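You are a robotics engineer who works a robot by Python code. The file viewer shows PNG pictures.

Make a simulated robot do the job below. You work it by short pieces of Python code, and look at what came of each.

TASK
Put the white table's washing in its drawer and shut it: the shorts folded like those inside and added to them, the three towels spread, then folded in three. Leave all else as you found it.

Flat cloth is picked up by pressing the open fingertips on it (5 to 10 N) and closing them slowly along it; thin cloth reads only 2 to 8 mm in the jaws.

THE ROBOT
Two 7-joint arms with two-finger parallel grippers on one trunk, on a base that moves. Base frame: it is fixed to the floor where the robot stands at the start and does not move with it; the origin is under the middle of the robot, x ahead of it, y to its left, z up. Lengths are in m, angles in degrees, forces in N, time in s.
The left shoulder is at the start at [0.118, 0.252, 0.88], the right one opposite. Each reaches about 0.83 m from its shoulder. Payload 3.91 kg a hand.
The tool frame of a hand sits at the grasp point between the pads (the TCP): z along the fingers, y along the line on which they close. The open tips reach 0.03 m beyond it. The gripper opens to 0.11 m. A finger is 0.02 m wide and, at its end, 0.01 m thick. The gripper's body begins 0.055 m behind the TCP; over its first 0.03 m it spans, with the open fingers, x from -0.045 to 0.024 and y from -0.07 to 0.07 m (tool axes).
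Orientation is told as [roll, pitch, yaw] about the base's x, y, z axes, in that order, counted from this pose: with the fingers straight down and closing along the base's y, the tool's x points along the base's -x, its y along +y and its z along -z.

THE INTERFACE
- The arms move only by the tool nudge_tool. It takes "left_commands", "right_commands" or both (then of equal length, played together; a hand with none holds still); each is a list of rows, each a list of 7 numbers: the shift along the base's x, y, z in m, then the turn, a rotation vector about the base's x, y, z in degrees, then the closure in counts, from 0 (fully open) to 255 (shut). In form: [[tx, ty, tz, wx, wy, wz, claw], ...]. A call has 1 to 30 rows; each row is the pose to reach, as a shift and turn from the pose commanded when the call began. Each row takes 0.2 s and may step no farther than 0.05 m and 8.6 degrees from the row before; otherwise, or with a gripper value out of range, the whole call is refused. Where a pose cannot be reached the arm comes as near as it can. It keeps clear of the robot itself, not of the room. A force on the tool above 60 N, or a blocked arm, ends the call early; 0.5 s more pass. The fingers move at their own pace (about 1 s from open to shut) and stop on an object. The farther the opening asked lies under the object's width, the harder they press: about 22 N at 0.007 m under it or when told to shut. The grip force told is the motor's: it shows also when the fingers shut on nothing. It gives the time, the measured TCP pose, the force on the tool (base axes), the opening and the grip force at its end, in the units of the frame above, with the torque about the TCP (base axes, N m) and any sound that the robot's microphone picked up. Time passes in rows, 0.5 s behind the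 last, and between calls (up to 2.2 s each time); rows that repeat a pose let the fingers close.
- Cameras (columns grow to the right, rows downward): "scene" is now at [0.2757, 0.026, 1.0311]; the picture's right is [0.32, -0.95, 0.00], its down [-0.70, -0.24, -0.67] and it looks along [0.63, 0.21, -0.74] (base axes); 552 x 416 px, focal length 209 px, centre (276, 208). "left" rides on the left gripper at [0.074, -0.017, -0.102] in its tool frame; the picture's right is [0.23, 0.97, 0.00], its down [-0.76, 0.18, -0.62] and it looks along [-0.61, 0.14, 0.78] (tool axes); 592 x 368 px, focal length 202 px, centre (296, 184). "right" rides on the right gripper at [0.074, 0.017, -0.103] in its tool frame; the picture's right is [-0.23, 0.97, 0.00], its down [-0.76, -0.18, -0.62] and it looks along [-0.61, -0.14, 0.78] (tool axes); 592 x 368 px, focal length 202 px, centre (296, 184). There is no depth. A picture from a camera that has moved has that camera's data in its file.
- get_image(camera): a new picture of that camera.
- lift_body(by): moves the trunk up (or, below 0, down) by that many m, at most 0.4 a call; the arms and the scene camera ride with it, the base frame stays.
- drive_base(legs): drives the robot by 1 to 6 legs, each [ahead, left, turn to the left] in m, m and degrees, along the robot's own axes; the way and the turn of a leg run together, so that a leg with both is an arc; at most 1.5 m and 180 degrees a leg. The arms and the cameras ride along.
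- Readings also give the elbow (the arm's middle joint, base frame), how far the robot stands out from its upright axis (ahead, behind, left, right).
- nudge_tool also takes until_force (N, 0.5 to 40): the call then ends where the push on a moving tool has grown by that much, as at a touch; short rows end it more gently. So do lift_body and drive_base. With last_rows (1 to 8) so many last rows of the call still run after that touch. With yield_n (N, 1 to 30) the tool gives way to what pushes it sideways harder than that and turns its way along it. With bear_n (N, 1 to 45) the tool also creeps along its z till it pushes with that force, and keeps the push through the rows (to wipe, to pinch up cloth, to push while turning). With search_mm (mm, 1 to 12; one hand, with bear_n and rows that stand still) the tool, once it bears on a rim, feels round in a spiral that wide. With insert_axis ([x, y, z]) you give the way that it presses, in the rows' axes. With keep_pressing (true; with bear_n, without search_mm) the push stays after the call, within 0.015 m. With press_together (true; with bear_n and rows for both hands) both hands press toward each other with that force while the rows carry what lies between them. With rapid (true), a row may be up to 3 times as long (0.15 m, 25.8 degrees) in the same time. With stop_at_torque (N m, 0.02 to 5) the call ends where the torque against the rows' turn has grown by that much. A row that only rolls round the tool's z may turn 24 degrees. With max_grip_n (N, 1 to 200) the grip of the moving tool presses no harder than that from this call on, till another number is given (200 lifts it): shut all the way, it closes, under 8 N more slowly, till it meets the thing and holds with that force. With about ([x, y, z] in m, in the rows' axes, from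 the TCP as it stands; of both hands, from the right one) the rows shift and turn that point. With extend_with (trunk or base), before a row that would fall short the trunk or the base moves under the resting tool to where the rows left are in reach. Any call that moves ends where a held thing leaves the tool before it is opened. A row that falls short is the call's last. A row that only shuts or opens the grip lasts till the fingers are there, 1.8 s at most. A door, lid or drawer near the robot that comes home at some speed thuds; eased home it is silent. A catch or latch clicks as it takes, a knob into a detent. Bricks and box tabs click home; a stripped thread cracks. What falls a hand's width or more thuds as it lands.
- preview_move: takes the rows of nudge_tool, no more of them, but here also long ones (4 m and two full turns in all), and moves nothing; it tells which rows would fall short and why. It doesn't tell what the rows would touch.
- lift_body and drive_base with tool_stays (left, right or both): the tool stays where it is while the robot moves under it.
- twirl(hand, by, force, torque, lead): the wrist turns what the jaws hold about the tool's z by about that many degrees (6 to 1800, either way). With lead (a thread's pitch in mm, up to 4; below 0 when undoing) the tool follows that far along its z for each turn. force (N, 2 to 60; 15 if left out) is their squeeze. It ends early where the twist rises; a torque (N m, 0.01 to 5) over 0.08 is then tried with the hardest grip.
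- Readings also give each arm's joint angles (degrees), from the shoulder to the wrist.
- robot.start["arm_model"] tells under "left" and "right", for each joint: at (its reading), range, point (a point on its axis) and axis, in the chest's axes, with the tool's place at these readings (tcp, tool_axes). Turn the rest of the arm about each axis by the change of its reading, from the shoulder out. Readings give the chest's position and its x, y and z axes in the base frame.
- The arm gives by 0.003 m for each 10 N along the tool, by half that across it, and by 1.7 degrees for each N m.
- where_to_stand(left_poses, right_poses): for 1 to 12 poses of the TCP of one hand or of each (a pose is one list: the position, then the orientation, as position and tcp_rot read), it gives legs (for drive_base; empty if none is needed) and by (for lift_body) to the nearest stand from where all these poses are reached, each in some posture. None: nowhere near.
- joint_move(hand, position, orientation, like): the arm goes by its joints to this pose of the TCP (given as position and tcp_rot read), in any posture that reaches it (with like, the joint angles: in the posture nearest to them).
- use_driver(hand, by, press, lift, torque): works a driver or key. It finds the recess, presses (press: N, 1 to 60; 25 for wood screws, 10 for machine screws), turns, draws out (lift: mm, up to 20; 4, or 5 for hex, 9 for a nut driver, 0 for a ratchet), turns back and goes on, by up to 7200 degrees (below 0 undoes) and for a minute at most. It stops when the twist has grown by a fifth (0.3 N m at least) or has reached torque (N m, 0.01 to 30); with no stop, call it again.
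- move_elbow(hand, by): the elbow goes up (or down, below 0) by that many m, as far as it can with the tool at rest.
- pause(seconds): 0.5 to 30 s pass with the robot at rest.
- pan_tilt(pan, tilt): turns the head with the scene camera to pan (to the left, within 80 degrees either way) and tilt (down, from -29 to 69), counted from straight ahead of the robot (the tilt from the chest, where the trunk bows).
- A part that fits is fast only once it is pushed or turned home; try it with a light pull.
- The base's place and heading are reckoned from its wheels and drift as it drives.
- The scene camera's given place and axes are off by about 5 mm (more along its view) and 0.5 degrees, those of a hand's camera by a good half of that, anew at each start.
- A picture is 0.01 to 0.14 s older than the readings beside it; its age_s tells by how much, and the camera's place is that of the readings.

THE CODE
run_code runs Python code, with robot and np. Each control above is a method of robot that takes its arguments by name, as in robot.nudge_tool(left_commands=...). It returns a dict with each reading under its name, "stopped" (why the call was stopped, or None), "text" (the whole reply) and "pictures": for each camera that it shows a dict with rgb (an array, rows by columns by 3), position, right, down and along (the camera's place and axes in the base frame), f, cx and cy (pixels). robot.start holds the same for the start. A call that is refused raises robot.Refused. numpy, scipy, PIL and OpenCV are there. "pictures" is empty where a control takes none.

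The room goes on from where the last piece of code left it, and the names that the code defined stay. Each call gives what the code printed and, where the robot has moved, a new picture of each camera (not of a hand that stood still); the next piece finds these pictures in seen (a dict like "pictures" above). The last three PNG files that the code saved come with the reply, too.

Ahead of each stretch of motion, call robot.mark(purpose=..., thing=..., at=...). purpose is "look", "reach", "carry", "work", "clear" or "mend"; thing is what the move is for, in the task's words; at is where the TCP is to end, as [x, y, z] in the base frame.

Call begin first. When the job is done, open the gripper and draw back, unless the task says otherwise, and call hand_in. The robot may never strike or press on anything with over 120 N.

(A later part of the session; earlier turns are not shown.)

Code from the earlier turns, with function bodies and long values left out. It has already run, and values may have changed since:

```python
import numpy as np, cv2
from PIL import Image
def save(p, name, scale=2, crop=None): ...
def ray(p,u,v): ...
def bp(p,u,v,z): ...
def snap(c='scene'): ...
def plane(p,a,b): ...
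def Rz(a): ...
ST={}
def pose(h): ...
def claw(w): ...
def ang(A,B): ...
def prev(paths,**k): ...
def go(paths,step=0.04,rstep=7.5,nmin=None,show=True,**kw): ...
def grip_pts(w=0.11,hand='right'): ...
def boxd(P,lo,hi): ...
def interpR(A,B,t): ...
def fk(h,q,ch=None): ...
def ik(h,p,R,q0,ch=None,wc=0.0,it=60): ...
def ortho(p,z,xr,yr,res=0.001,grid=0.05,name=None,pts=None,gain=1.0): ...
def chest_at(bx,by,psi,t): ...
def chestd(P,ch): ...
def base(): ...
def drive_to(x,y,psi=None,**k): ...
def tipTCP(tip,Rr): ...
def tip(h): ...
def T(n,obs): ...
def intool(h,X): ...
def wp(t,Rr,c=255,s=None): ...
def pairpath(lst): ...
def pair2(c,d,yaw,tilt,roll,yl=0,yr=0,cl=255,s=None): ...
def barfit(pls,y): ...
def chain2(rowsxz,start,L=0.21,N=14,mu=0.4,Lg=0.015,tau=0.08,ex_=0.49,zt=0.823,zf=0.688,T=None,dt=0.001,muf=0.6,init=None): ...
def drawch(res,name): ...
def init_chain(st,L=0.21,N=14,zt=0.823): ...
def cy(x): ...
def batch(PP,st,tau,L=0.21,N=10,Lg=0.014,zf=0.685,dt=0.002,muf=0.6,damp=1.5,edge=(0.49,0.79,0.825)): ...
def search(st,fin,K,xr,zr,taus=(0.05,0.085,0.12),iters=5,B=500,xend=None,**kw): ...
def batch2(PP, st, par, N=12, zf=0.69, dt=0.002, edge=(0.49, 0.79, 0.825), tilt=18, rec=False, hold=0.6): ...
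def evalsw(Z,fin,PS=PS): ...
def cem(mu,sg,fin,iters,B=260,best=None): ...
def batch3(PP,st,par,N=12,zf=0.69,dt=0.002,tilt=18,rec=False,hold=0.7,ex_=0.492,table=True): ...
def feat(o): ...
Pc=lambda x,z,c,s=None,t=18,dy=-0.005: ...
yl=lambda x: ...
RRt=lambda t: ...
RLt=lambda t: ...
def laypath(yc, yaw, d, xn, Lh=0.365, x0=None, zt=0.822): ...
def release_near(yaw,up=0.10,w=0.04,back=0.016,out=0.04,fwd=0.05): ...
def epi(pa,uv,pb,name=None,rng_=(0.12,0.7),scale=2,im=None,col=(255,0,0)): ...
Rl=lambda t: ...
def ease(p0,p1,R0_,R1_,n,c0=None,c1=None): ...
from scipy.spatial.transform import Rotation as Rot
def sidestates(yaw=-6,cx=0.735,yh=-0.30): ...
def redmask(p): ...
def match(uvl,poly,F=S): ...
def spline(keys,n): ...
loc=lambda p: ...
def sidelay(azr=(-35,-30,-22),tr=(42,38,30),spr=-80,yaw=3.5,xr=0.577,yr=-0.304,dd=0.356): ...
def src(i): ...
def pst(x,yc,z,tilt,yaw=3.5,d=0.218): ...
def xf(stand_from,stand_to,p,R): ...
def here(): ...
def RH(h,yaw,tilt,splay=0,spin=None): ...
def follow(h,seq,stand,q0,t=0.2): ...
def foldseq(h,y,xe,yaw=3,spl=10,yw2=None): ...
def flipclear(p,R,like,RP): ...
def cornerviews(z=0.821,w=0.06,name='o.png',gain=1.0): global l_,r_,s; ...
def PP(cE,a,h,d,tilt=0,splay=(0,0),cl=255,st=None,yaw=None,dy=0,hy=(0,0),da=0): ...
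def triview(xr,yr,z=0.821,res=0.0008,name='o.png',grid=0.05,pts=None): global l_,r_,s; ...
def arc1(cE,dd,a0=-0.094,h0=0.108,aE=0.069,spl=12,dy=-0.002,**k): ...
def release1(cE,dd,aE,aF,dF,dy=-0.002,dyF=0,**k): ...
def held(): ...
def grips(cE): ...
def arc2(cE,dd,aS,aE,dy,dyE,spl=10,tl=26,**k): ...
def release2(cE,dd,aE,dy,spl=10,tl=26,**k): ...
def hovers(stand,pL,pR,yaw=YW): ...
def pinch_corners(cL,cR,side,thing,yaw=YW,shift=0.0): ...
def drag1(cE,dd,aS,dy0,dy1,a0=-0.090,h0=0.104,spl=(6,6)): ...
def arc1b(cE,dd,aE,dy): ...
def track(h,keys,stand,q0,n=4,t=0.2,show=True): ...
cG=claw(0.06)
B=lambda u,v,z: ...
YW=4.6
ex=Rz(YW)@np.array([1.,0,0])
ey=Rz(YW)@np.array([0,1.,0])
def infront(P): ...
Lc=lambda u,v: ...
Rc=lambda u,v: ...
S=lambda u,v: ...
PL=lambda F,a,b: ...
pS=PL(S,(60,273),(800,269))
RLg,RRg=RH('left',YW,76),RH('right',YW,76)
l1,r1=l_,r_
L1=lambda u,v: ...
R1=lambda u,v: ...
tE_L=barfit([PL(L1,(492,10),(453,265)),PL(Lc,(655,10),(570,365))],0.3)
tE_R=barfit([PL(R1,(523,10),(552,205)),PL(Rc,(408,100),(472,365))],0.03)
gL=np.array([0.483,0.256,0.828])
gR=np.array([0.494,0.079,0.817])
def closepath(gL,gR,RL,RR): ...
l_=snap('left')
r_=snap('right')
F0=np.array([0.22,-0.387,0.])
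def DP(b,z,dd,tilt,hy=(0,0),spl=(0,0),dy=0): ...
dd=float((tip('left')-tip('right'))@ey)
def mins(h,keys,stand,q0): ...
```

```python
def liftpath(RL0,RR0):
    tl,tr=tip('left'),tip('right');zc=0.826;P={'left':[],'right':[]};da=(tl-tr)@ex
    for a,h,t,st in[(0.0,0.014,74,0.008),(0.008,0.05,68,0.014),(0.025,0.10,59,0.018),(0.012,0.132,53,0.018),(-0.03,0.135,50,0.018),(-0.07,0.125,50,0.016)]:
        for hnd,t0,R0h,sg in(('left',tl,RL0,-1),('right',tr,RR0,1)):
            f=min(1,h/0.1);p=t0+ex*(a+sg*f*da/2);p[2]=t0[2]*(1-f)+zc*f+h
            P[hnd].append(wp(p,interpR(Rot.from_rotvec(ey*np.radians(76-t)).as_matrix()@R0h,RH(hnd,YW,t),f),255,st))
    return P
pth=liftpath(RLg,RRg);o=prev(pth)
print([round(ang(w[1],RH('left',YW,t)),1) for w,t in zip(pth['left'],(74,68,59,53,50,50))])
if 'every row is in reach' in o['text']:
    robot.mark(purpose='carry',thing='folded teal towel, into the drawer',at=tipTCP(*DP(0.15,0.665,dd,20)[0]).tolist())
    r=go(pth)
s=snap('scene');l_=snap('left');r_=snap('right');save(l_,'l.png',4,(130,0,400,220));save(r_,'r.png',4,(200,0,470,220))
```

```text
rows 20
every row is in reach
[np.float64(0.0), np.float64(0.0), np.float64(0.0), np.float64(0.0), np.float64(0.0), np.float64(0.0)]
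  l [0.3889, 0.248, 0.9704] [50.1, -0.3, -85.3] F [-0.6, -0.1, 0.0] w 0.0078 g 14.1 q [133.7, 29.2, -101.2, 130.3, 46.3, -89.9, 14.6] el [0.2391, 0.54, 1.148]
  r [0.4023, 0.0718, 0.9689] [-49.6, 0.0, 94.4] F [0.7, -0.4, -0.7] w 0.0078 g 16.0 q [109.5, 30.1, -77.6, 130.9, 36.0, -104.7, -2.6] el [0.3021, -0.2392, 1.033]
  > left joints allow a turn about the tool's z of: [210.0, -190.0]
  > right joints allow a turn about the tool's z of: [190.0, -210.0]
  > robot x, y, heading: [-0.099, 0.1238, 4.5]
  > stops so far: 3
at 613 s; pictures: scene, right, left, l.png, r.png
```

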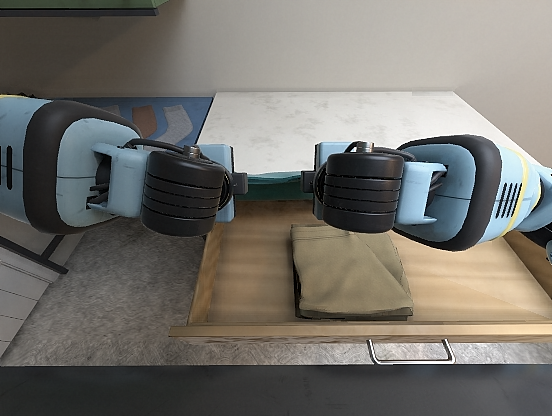

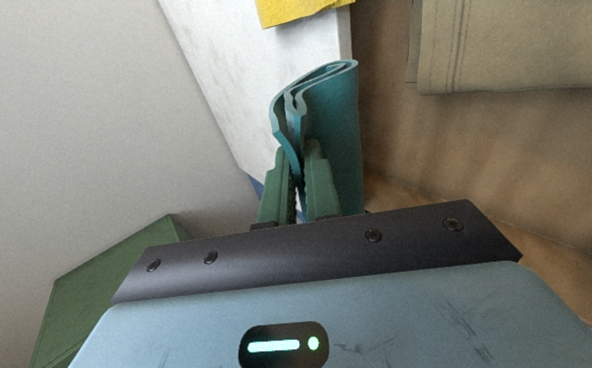

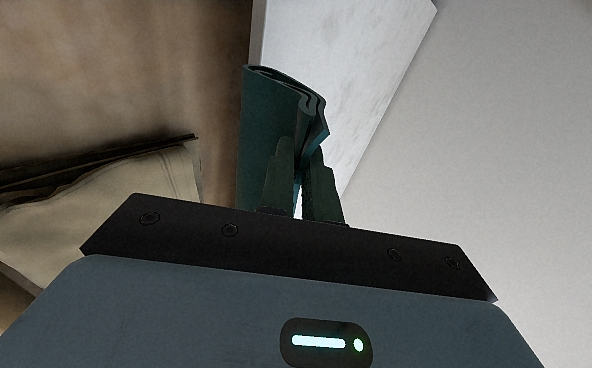

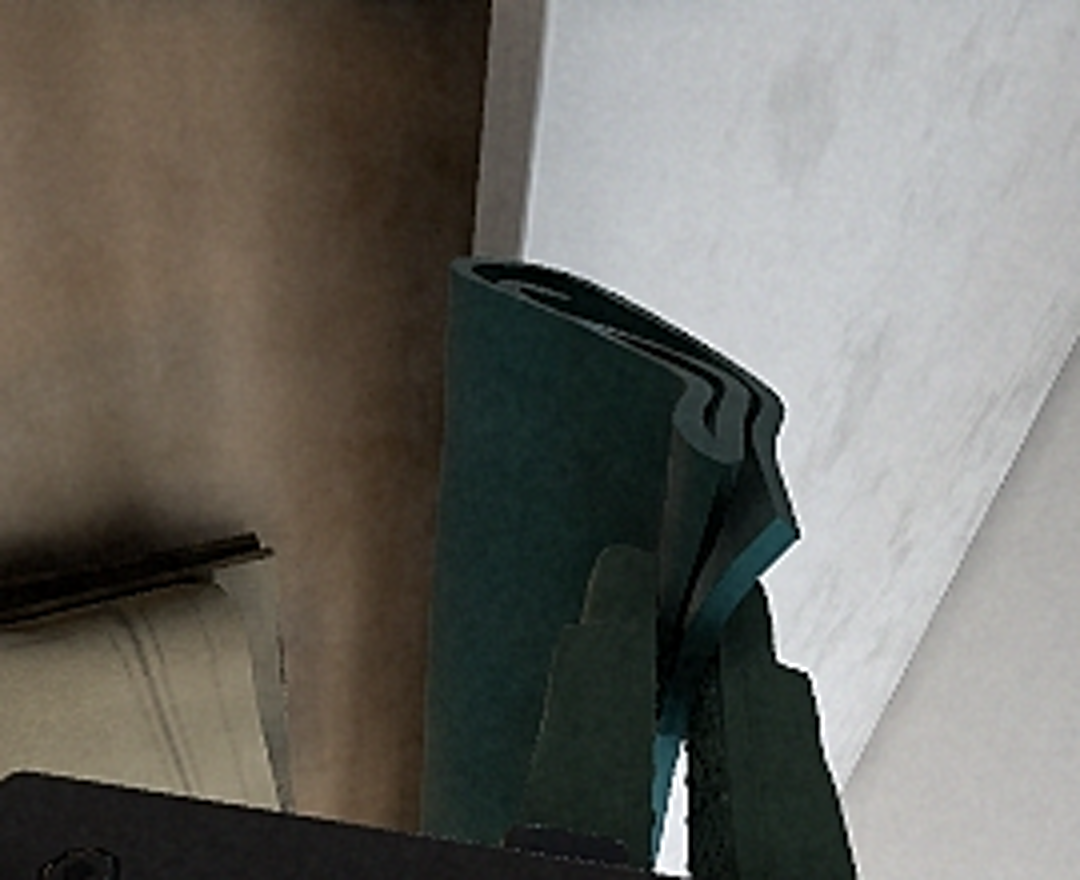

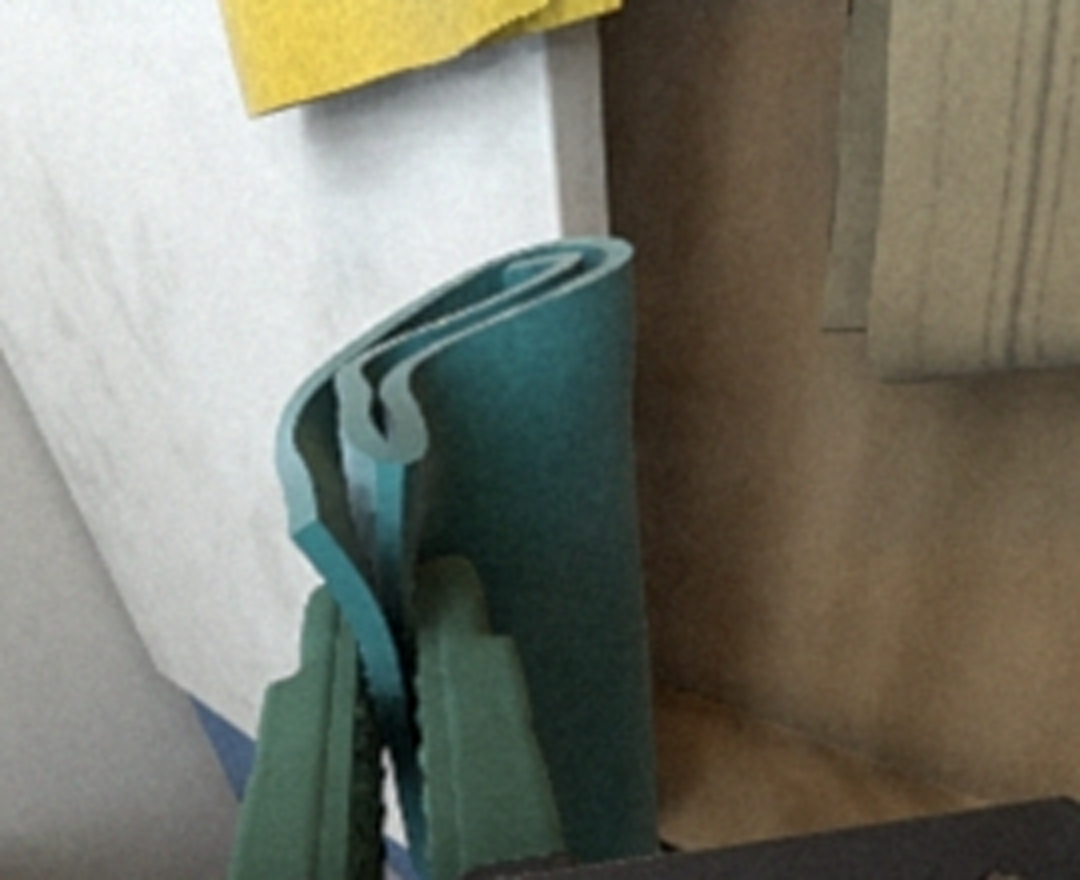

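```python
stD=(-0.11,-0.17,-20)
r=drive_to(*stD)
s=snap('scene');l_=snap('left');r_=snap('right');save(s,'s.png',2)
Image.fromarray(np.hstack([ortho(p,0.652,(0.15,0.70),(-0.66,-0.1),res=0.0011) for p in(l_,s,r_)])).save('o.png')
```

```text
l [0.3821, -0.2696, 0.97] [49.9, -0.4, -111.0] F [-0.8, 0.0, -0.2] w 0.0078 g 14.6 q [133.6, 29.5, -101.2, 130.3, 46.4, -89.6, 14.3] el [0.372, 0.0591, 1.147]
  r [0.3186, -0.4349, 0.9683] [-49.5, 0.2, 69.1] F [0.2, -0.1, -0.7] w 0.0078 g 15.3 q [109.5, 30.1, -77.6, 130.8, 36.1, -104.6, -2.8] el [0.0937, -0.674, 1.0329]
  > robot x, y, heading: [-0.112, -0.1735, -20.8]
  > stops so far: 3
at 617 s; pictures: scene, right, left, s.png, o.png
```

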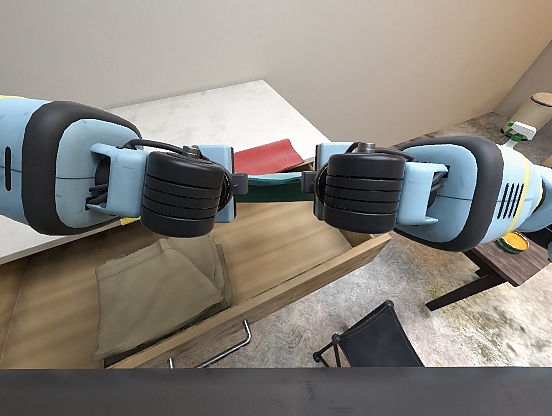

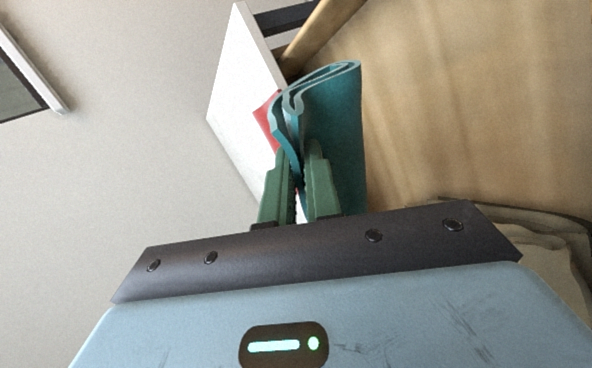

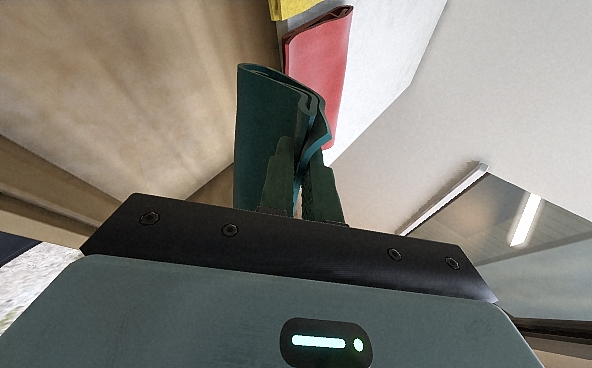

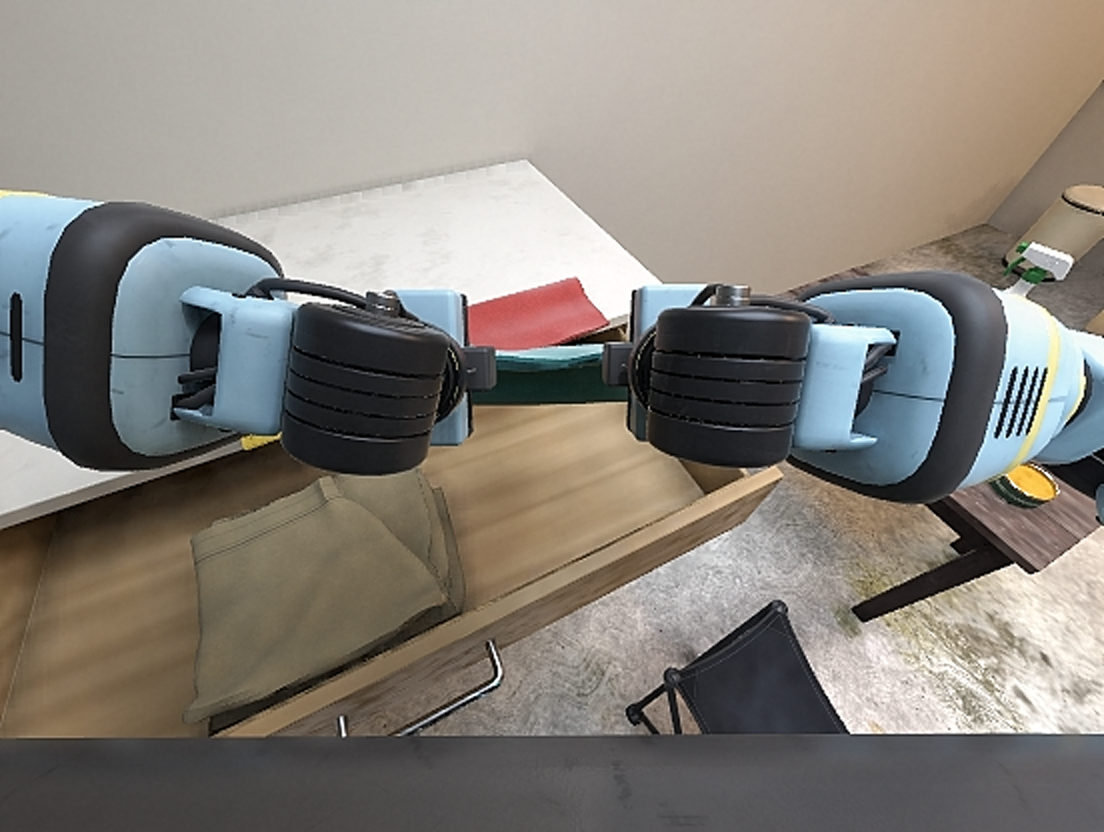

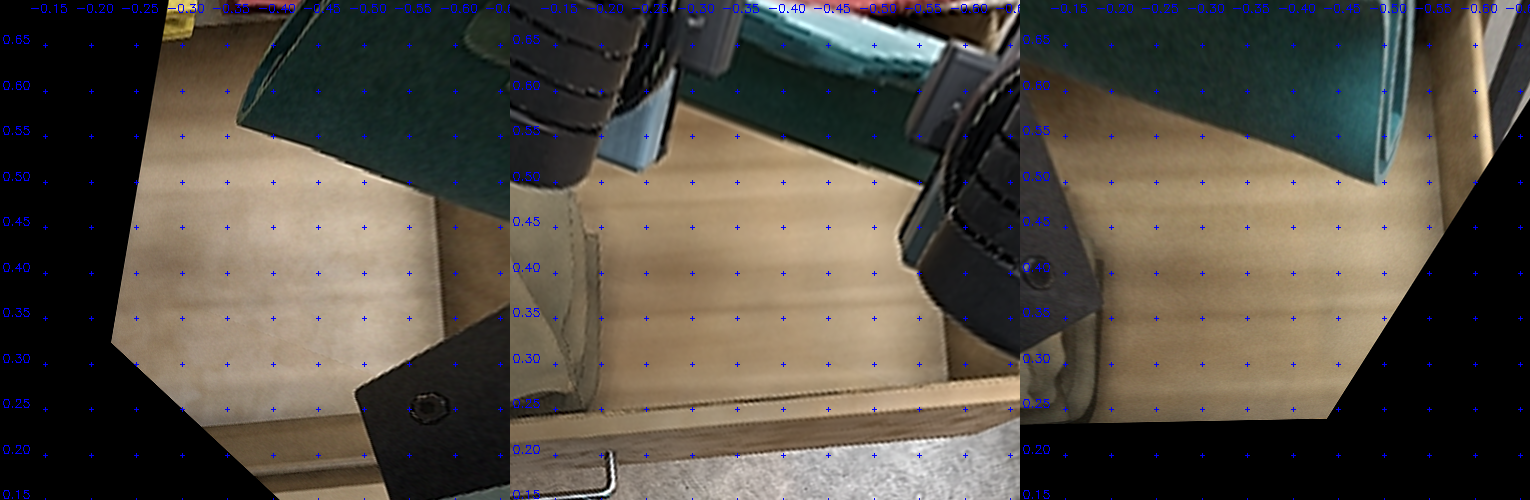

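```python
print('front top inner',B(300,694,0.785),B(500,597,0.785),B(740,478,0.785),'outer',B(500,617,0.785))
print('table edge',B(10,514,0.819),B(230,440,0.819),B(620,318,0.819),'red',B(607,322,0.825),B(500,350,0.825))
pb=plane(s,(480/2,405/2),(620/2,401/2))
for nm,p,uv,h in(('L',l_,(240,64),'left'),('R',r_,(358,62),'right')):
    d=ray(p,*uv);o_=np.array(p['position']);X=o_+d*(pb[1]-pb[0]@o_)/(pb[0]@d);print(nm,X.round(3),(Rz(20.8)@(X-tip(h))).round(3))
print(tip('left'),tip('right'))
```

```text
front top inner [ 0.196 -0.044  0.785] [ 0.212 -0.24   0.785] [ 0.242 -0.561  0.785] outer [ 0.194 -0.234  0.785]
table edge [0.475 0.237 0.819] [0.499 0.021 0.819] [ 0.538 -0.536  0.819] red [ 0.531 -0.509  0.825] [ 0.529 -0.337  0.825]
L [ 0.582 -0.372  0.627] [ 0.2   -0.024 -0.324]
R [ 0.275 -0.478  0.936] [-0.048 -0.056 -0.013]
[ 0.40347512 -0.27794964  0.95067676] [ 0.33988698 -0.44310151  0.94881668]
at 617 s; pictures: none, as the robot has not moved
```

```python
def hang(uvL,uvR,oL=0.037,oR=0.039):
    v=tip('left')-tip('right');v[2]=0;v/=np.linalg.norm(v);fw=np.array([v[1],-v[0],0])
    for p,uv,h,off in((l_,uvL,'left',oL),(r_,uvR,'right',-oR)):
        d=ray(p,*uv);o_=np.array(p['position']);X=o_+d*((tip(h)@v+off-o_@v)/(v@d));print(h,'ahead %.3f  down %.3f'%((X-tip(h))@fw,(tip(h)-X)[2]))
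hang((243,65),(356,61))
YW=4.8;ex=Rz(YW)@np.array([1.,0,0]);ey=Rz(YW)@np.array([0,1.,0]);F0=np.array([0.226,-0.396,0.])
def clearD(pth,w=0.01):
    out=[]
    for wl,wr in zip(pth['left'],pth['right']):
        P=np.vstack([wl[0]+grip_pts(w,'left')@wl[1].T,wr[0]+grip_pts(w,'right')@wr[1].T]);b=(P-F0)@ex;y=(P-F0)@ey;z=P[:,2]
        Q=np.stack([b,y,z],1)
        out.append((round(boxd(Q,np.array([-0.02,-0.3,0.63]),np.array([0,0.9,0.785])),3),round(boxd(Q,np.array([0.275,-0.3,0.793]),np.array([0.9,0.9,0.845])),3),
                    round(boxd(Q,np.array([0,-0.21,0.63]),np.array([0.5,-0.19,0.785])),3),round(boxd(Q,np.array([0.02,0.19,0.63]),np.array([0.32,0.5,0.71])),3)))
    print('front, table, right wall, shorts');[print('  ',*map(float,o)) for o in out]
def mkD(lst,dd,dy=0):
    return pairpath([tuple(wp(p,R,cl,st) for p,R in DP(b,z,dd,t,(hy,0),dy=dy)) for b,z,t,hy,cl,st in lst])
def layD(zf,bE=0.15):
    return [(0.165,0.90,50,-5,255,0.025),(0.17,zf+0.15,50,-6,255,0.025),(bE+0.07,zf+0.115,52,-6,255,0.02),(bE+0.092,zf+0.097,52,-6,255,0.012),(bE+0.085,zf+0.085,50,-6,255,0.01),
            (bE+0.05,zf+0.062,42,-5,255,0.014),(bE+0.018,zf+0.035,32,-3,255,0.014),(bE,zf+0.017,23,-2,255,0.011)]
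pth=mkD(layD(0.65),dd);clearD(pth);o=prev(pth)
```

```text
left ahead 0.004  down 0.073
right ahead 0.013  down 0.092
front, table, right wall, shorts
   0.127 0.12 0.138 0.2
   0.048 0.094 0.06 0.113
   0.064 0.048 0.021 0.084
   0.069 0.041 0.004 0.074
   0.063 0.053 0.003 0.07
   0.05 0.078 0.003 0.063
   0.032 0.091 0.003 0.055
   0.029 0.095 0.003 0.051
rows 26
every row is in reach
at 617 s; pictures: scene
```

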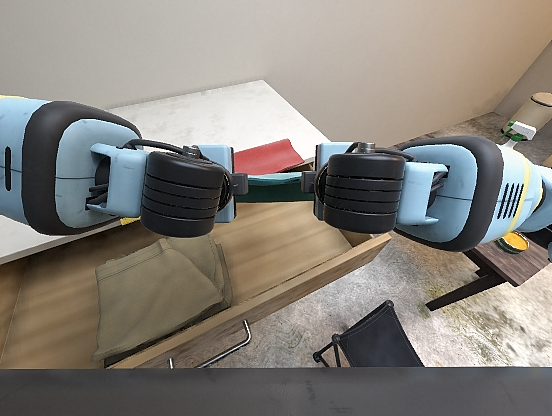

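```python
def layD(zf,bE=0.15):
    return [(0.165,0.90,50,-5,255,0.025),(0.18,zf+0.16,50,-6,255,0.025),(bE+0.085,zf+0.125,52,-6,255,0.02),(bE+0.108,zf+0.112,52,-6,255,0.012),(bE+0.10,zf+0.098,51,-6,255,0.009),(bE+0.08,zf+0.085,48,-6,255,0.012),
            (bE+0.048,zf+0.062,41,-5,255,0.014),(bE+0.018,zf+0.035,32,-3,255,0.014),(bE,zf+0.017,23,-2,255,0.011)]
dyP=0.03
pth=mkD(layD(0.65),dd,dyP);clearD(pth);o=prev(pth)
if 'every row is in reach' in o['text']:
    robot.mark(purpose='carry',thing='folded teal towel, into the drawer',at=pth['left'][-1][0].tolist())
    r=go(pth)
s=snap('scene');l_=snap('left');r_=snap('right');save(l_,'l.png',4,(200,40,470,240));save(r_,'r.png',4,(130,40,400,240));save(s,'s.png',4,(190,170,400,330))
```

```text
front, table, right wall, shorts
   0.127 0.12 0.158 0.189
   0.062 0.084 0.077 0.107
   0.081 0.03 0.045 0.072
   0.091 0.02 0.037 0.061
   0.079 0.035 0.033 0.052
   0.069 0.057 0.033 0.047
   0.05 0.078 0.033 0.043
   0.032 0.091 0.033 0.043
   0.029 0.095 0.033 0.045
rows 27
every row is in reach
  l [0.3555, -0.2678, 0.7002] [24.1, -0.3, -87.1] F [2.8, 0.8, 13.0] w 0.0086 g 15.8 q [107.6, 18.1, -113.2, 104.2, 47.8, -79.4, 32.8] el [0.3652, -0.003, 1.0]
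  r [0.3685, -0.4437, 0.6972] [-23.2, -0.2, 94.7] F [1.4, 0.8, 4.3] w 0.0078 g 15.5 q [94.4, 28.1, -92.1, 94.3, 47.4, -61.7, -39.9] el [0.0771, -0.6549, 0.9482]
  > left joints allow a turn about the tool's z of: [220.0, -210.0]
  > right joints allow a turn about the tool's z of: [270.0, -170.0]
  > robot x, y, heading: [-0.112, -0.1738, -20.8]
  > stops so far: 3
at 623 s; pictures: scene, right, left, l.png, r.png, s.png
```

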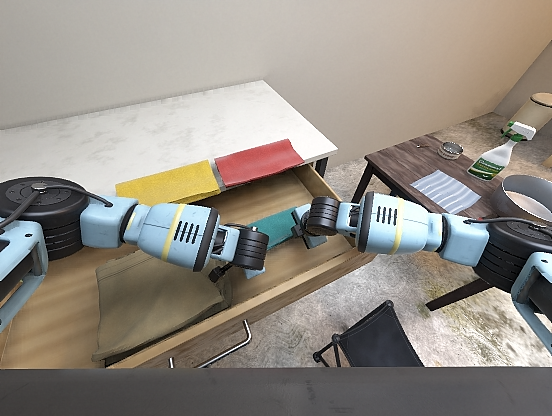

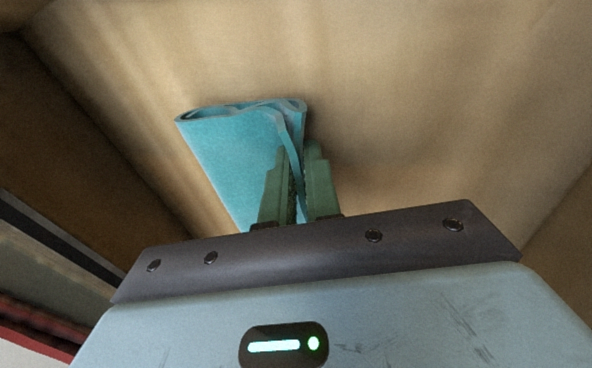

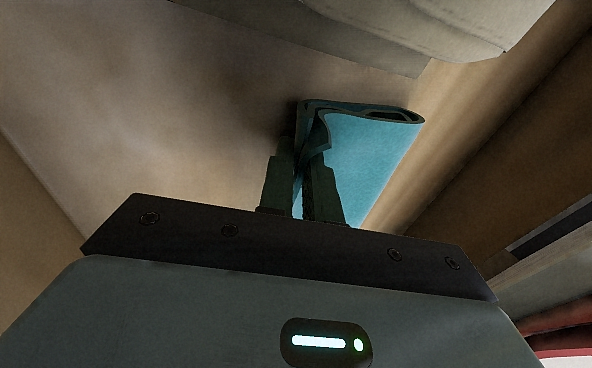

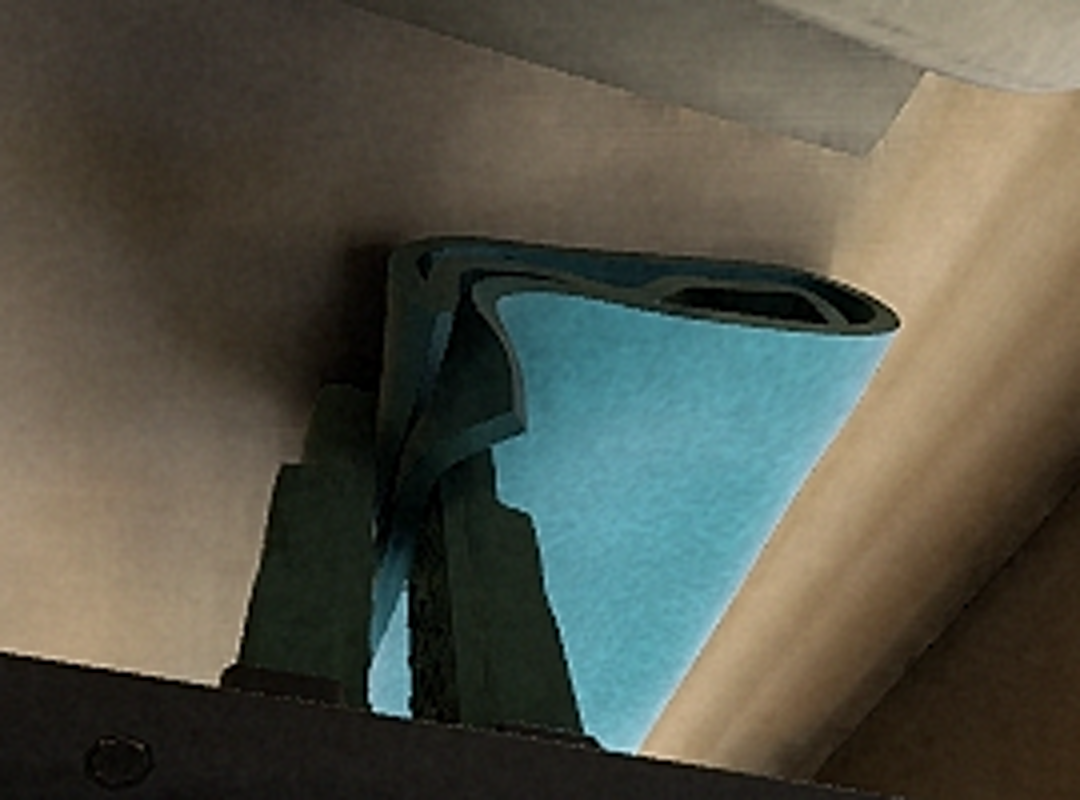

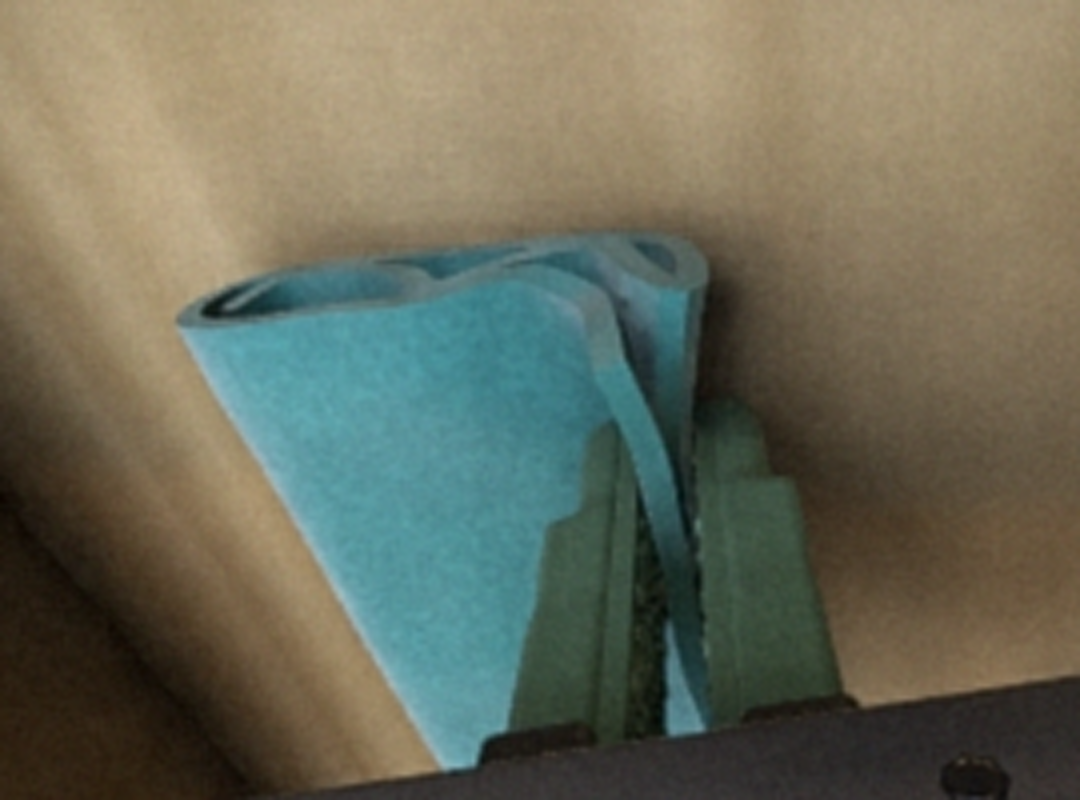

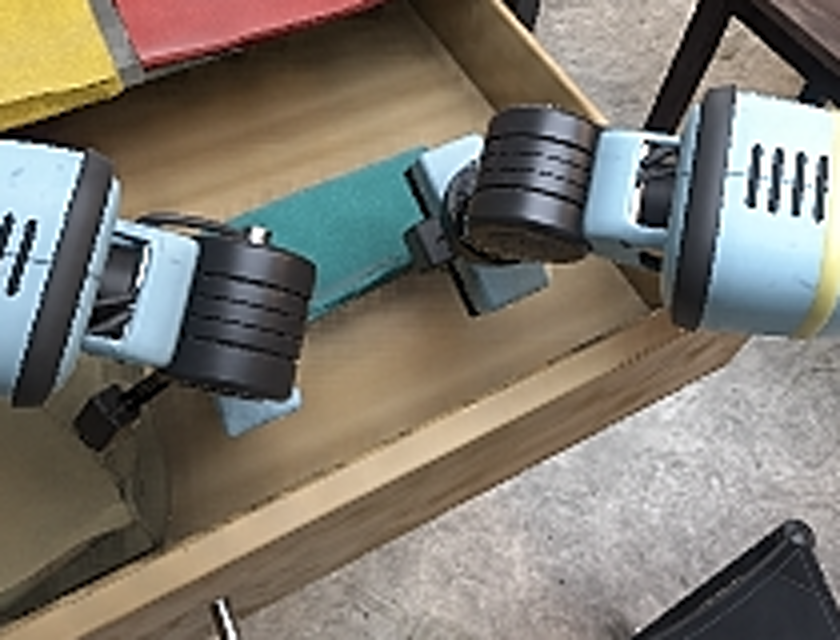

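```python
def relD(z0,bE=0.15):
    c1=claw(0.018);c2=claw(0.026)
    return [(bE-0.003,z0+0.003,22,-2,c1,0.004),(bE-0.008,z0+0.006,20,-2,c2,0.004),(bE-0.02,z0+0.007,16,-2,c2,0.007),(bE-0.031,z0+0.012,12,-2,c2,0.008),(bE-0.032,z0+0.035,11,-2,c2,0.014),
            (bE-0.015,z0+0.09,17,-4,claw(0.04),0.028),(bE+0.02,0.84,40,-6,cG,0.035),(bE+0.045,0.885,62,-6,cG,0.03)]
pth=mkD(relD(0.672),dd,dyP);clearD(pth,0.03);o=prev(pth)
if 'every row is in reach' in o['text']:
    robot.mark(purpose='clear',thing='folded teal towel',at=pth['left'][-1][0].tolist())
    r=go(pth)
s=snap('scene');l_=snap('left');r_=snap('right');save(s,'s.png',5,(190,140,400,310))
Image.fromarray(np.hstack([ortho(p,0.672,(0.25,0.58),(-0.56,-0.16),res=0.0008) for p in(l_,s,r_)])).save('o.png')
```

```text
front, table, right wall, shorts
   0.028 0.095 0.033 0.048
   0.027 0.096 0.033 0.05
   0.024 0.101 0.033 0.054
   0.025 0.105 0.033 0.06
   0.032 0.104 0.045 0.061
   0.055 0.098 0.086 0.075
   0.095 0.086 0.124 0.129
   0.108 0.09 0.124 0.157
rows 20
every row is in reach
  l [0.382, -0.2604, 0.8937] [61.0, 0.3, -91.0] F [-1.2, 0.6, 0.0] w 0.0601 g 0.1 q [129.0, 14.9, -116.3, 124.3, 37.2, -107.5, 41.8] el [0.3712, -0.0251, 1.1159]
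  r [0.3979, -0.4404, 0.8967] [-61.7, 0.4, 95.0] F [0.0, -0.4, -0.6] w 0.0597 g 0.1 q [99.1, 38.5, -82.6, 118.8, 17.1, -59.6, -22.3] el [0.0441, -0.7, 0.9829]
  > left joints allow a turn about the tool's z of: [160.0, -140.0]
  > right joints allow a turn about the tool's z of: [230.0, -220.0]
  > robot x, y, heading: [-0.1121, -0.1738, -20.8]
  > stops so far: 3
at 628 s; pictures: scene, right, left, s.png, o.png
```

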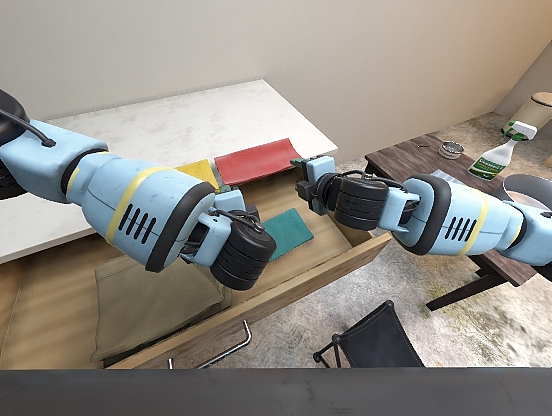

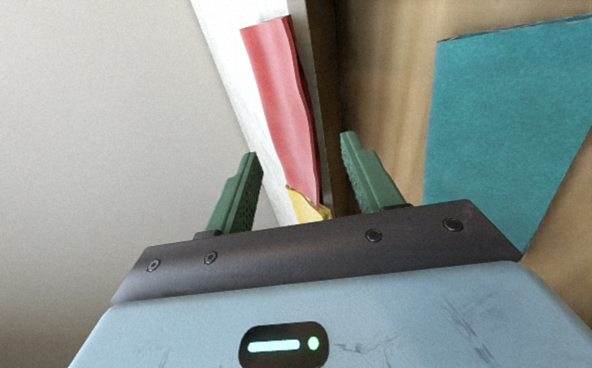

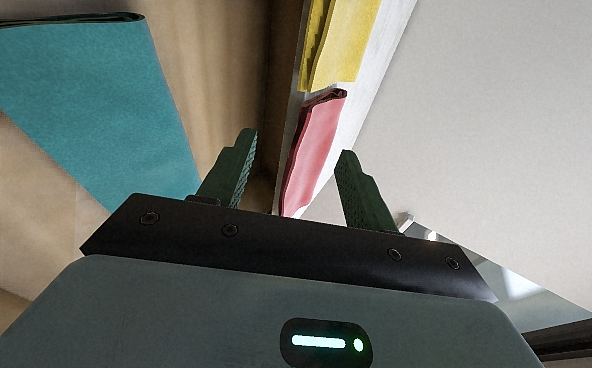

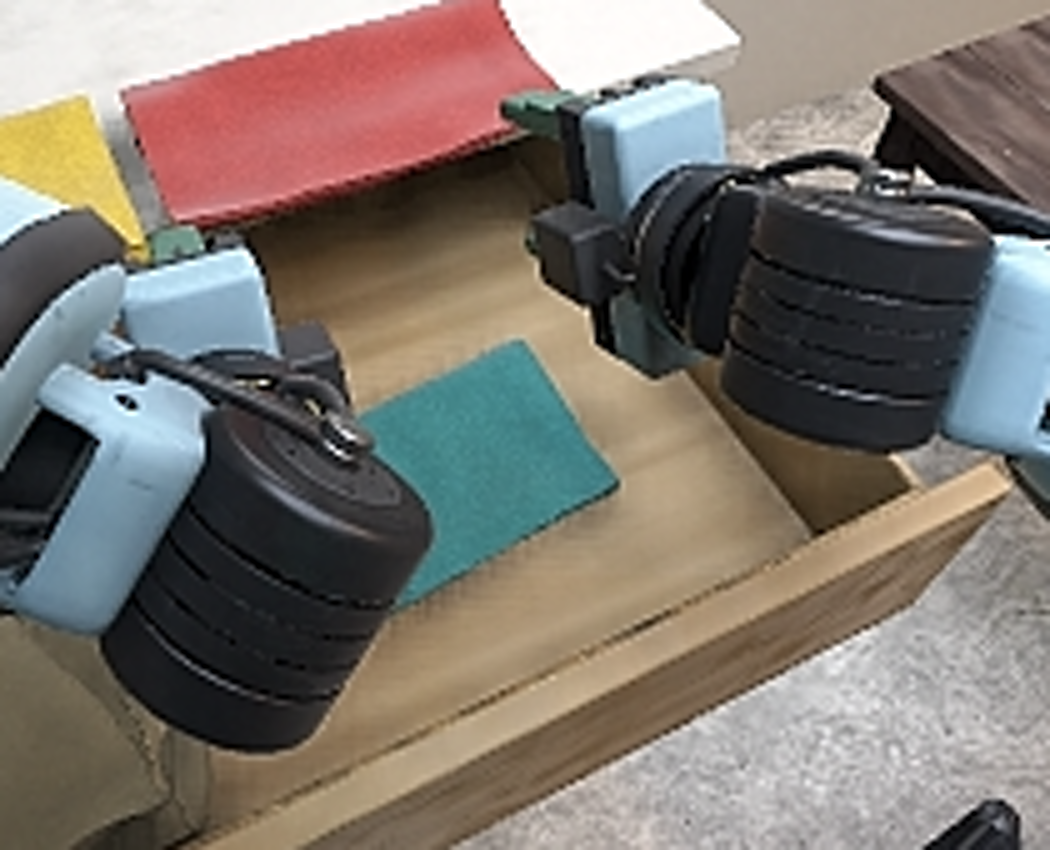

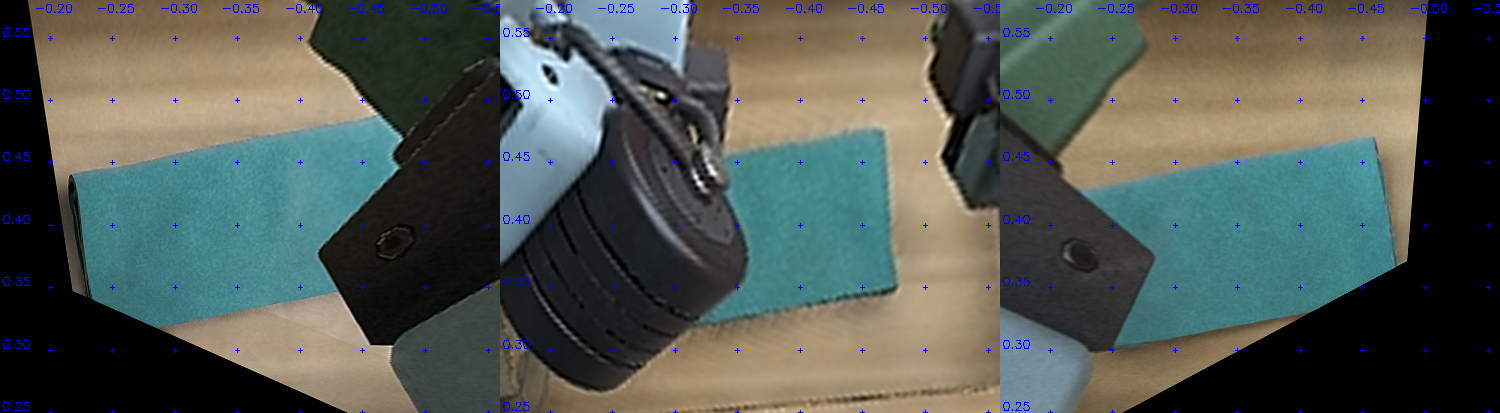

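```python
save(l_,'l.png',6,(250,70,400,225));save(r_,'r.png',5,(200,0,370,230));save(s,'s.png',8,(200,125,350,205));l1,r1,s1_=l_,r_,s
```

```text
at 628 s; pictures: l.png, r.png, s.png
```

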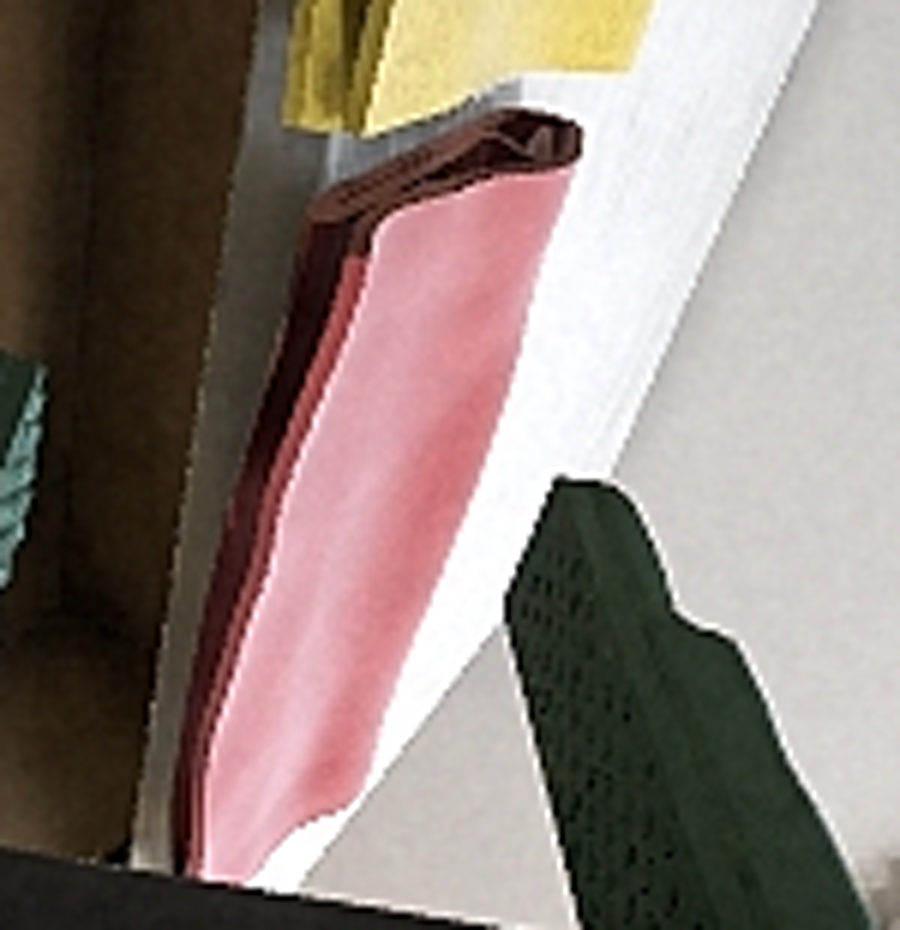

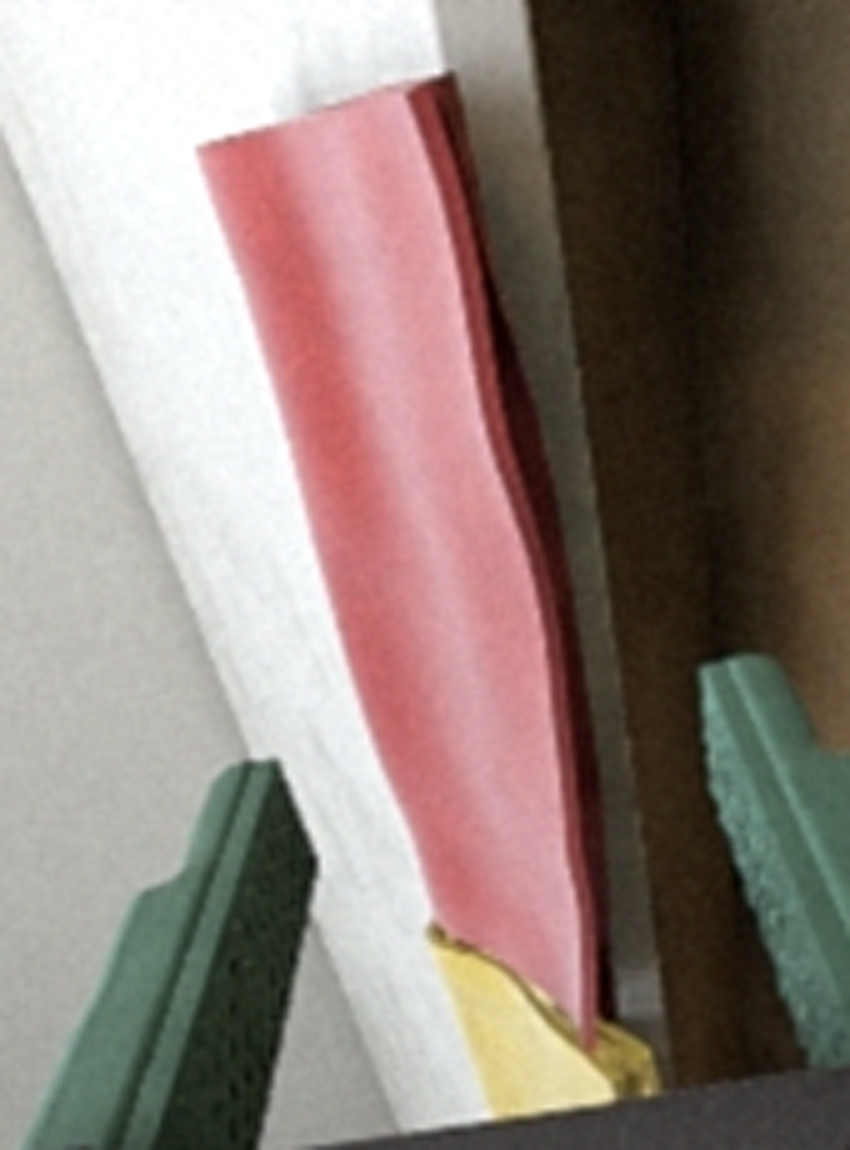

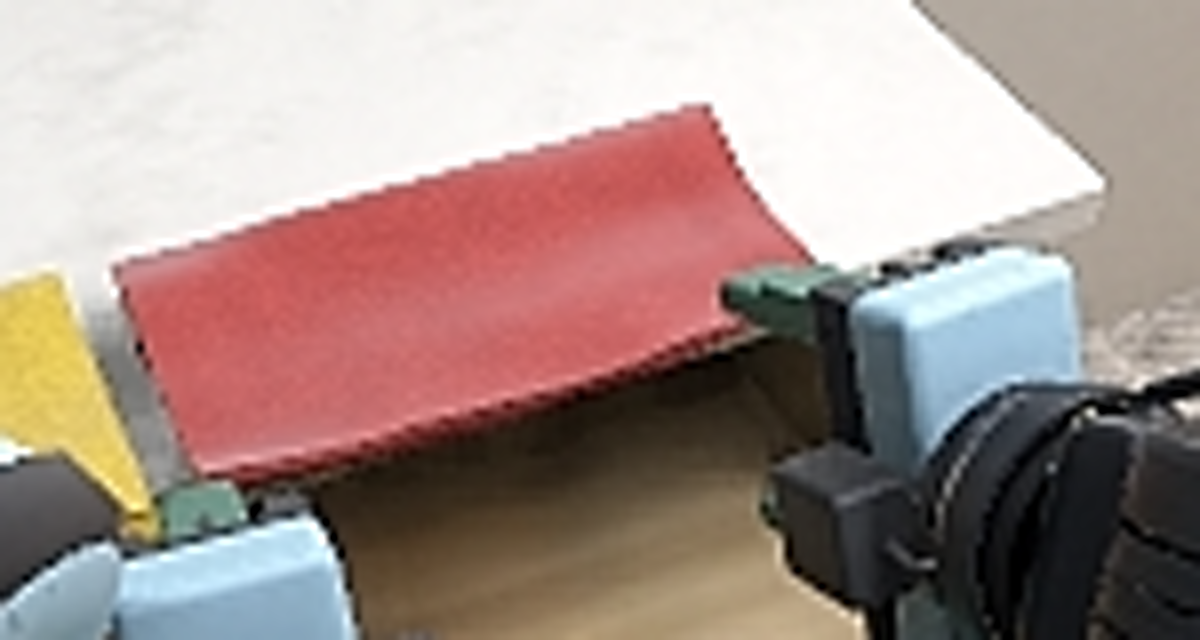

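```python
S=lambda u,v:(s,200+u/8,125+v/8);Lc=lambda u,v:(l_,250+u/6,70+v/6);Rc=lambda u,v:(r_,200+u/5,v/5)
e1,e2,e3=bp(*S(880,258),0.819),bp(*S(1100,186),0.819),bp(s,5,257,0.819);print(e1,e2,e3)
T('top L',[Lc(355,255),S(197,468)]);T('far L',[Lc(578,160),S(113,268)]);T('far R',[Rc(198,150),S(708,105)])
print('near R',bp(*Rc(455,73),0.82),bp(*Rc(408,92),0.832))
pS=plane(s,(5,257),S(1100,186)[1:])
print(barfit([pS,PL(Rc,(432,5),(440,70))],-0.53),barfit([pS,PL(Lc,(333,145),(325,185))],-0.26))
xe=lambda y:e3[0]+(y-e3[1])*(e2[0]-e3[0])/(e2[1]-e3[1]);print(xe(-0.295),xe(-0.472))
for hy in(-6,-14):
  for t in(70,76):
    print(hy,t);track('left',[(tip('left'),pose('left')[1]),([0.47,-0.295,0.83],RH('left',YW+hy,t)),([0.525,-0.295,0.828],RH('left',YW+hy,t)),([0.55,-0.295,0.925],RH('left',YW+hy,59)),([0.45,-0.29,0.95],RH('left',YW+hy,50))],here(),ST['left_joint angles'])
```

```text
[ 0.54406021 -0.53906785  0.819     ] [ 0.55376773 -0.6452116   0.819     ] [0.47358988 0.23364698 0.819     ]
top L [ 0.4953 -0.2603  0.847 ] [[0.3, -0.3], [0.2, 0.1]]
far L [ 0.5926 -0.2534  0.8585] [[0.4, -0.4], [0.3, 0.1]]
far R [ 0.6398 -0.5042  0.8364] [[-0.3, -0.2], [-0.1, 0.2]]
near R [ 0.51828616 -0.51157053  0.82      ] [ 0.51389999 -0.51099076  0.832     ]
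(array([0.5644, 0.7984]), array([ 0., -0.])) (array([0.5024, 0.8348]), array([0., 0.]))
0.5218180876275659 0.5379657131400948
-6 70
    [ 0.47  -0.295  0.83 ] [ 124    8 -126  107   26 -101   43] e0.0000 m14 el [ 0.37 -0.06  1.08]
    [ 0.525 -0.295  0.828] [ 122   12 -124   99   22  -93   37] e0.0000 m22 el [ 0.37 -0.04  1.07]
    [ 0.55  -0.295  0.925] [ 132   20 -112  100   39  -86   20] e0.0000 m29 el [0.37 0.   1.14]
    [ 0.45 -0.29  0.95] [ 137   19 -105  114   54  -97   25] e0.0000 m18 el [0.37 0.   1.16]
-6 76
    [ 0.47  -0.295  0.83 ] [ 123    6 -129  105   22 -105   46] e0.0000 m10 el [ 0.36 -0.07  1.08]
    [ 0.525 -0.295  0.828] [ 121   10 -126   98   17  -97   40] e0.0000 m18 el [ 0.37 -0.05  1.06]
    [ 0.55  -0.295  0.925] [ 132   20 -111  100   39  -86   20] e0.0000 m29 el [0.38 0.   1.13]
    [ 0.45 -0.29  0.95] [ 136   19 -104  114   54  -97   25] e0.0000 m18 el [0.37 0.   1.16]
-14 70
    [ 0.47  -0.295  0.83 ] [ 125   13 -127  112   18  -96   40] e0.0000 m19 el [ 0.37 -0.04  1.09]
    [ 0.525 -0.295  0.828] [ 122   17 -124  104   14  -87   34] e0.0000 m23 el [ 0.38 -0.01  1.07]
    [ 0.55  -0.295  0.925] [ 132   24 -111  105   35  -80   16] e0.0000 m35 el [0.38 0.03 1.13]
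    [ 0.45 -0.29  0.95] [ 136   24 -104  118   50  -92   19] e0.0000 m23 el [0.37 0.03 1.16]
-14 76
    [ 0.47  -0.295  0.83 ] [ 123   10 -130  110   13 -100   43] e0.0000 m15 el [ 0.37 -0.05  1.08]
    [ 0.525 -0.295  0.828] [ 120   16 -126  103    8  -91   37] e0.0000 m21 el [ 0.38 -0.02  1.06]
    [ 0.55  -0.295  0.925] [ 132   24 -111  105   35  -80   16] e0.0000 m35 el [0.38 0.03 1.13]
    [ 0.45 -0.29  0.95] [ 136   24 -104  118   50  -92   19] e0.0000 m23 el [0.37 0.03 1.16]
at 628 s; pictures: none, as the robot has not moved
```

```python
RLg,RRg=RH('left',YW-9,75),RH('right',YW,75)
eL=np.array([0.522,-0.298,0.826]);eR=np.array([0.538,-0.473,0.823])
def approach(eL,eR):
    return {h:[wp(e-0.06*ex+[0,0,0.012],R,cG,0.022),wp(e-0.035*ex,R,cG,0.015),wp(e-0.008*ex,R,cG,0.012)] for h,e,R in(('left',eL,RLg),('right',eR,RRg))}
pth=approach(eL,eR);o=prev(pth)
if 'every row is in reach' in o['text']:
    robot.mark(purpose='reach',thing='folded red towel',at=tipTCP(eL,RLg).tolist())
    r=go(pth)
s=snap('scene');l_=snap('left');r_=snap('right');save(l_,'l.png',4,(170,0,430,230));save(r_,'r.png',4,(170,0,430,230));save(s,'s.png',8,(200,125,350,205))
```

```text
rows 9
every row is in reach
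  l [0.4854, -0.2958, 0.8339] [75.0, -0.2, -94.2] F [-1.4, 0.5, 0.1] w 0.0601 g 0.1 q [122.3, 9.7, -129.3, 100.1, 17.1, -94.4, 42.2] el [0.3661, -0.0508, 1.077]
  r [0.502, -0.476, 0.8306] [-75.0, -0.3, 94.6] F [0.2, -0.2, -0.6] w 0.0597 g 0.0 q [87.6, 28.8, -78.2, 88.2, -9.9, -33.2, -12.4] el [0.0602, -0.654, 0.925]
  > left joints allow a turn about the tool's z of: [230.0, -210.0]
  > right joints allow a turn about the tool's z of: [210.0, -230.0]
  > robot x, y, heading: [-0.1121, -0.1738, -20.8]
  > stops so far: 3
at 630 s; pictures: scene, right, left, l.png, r.png, s.png
```

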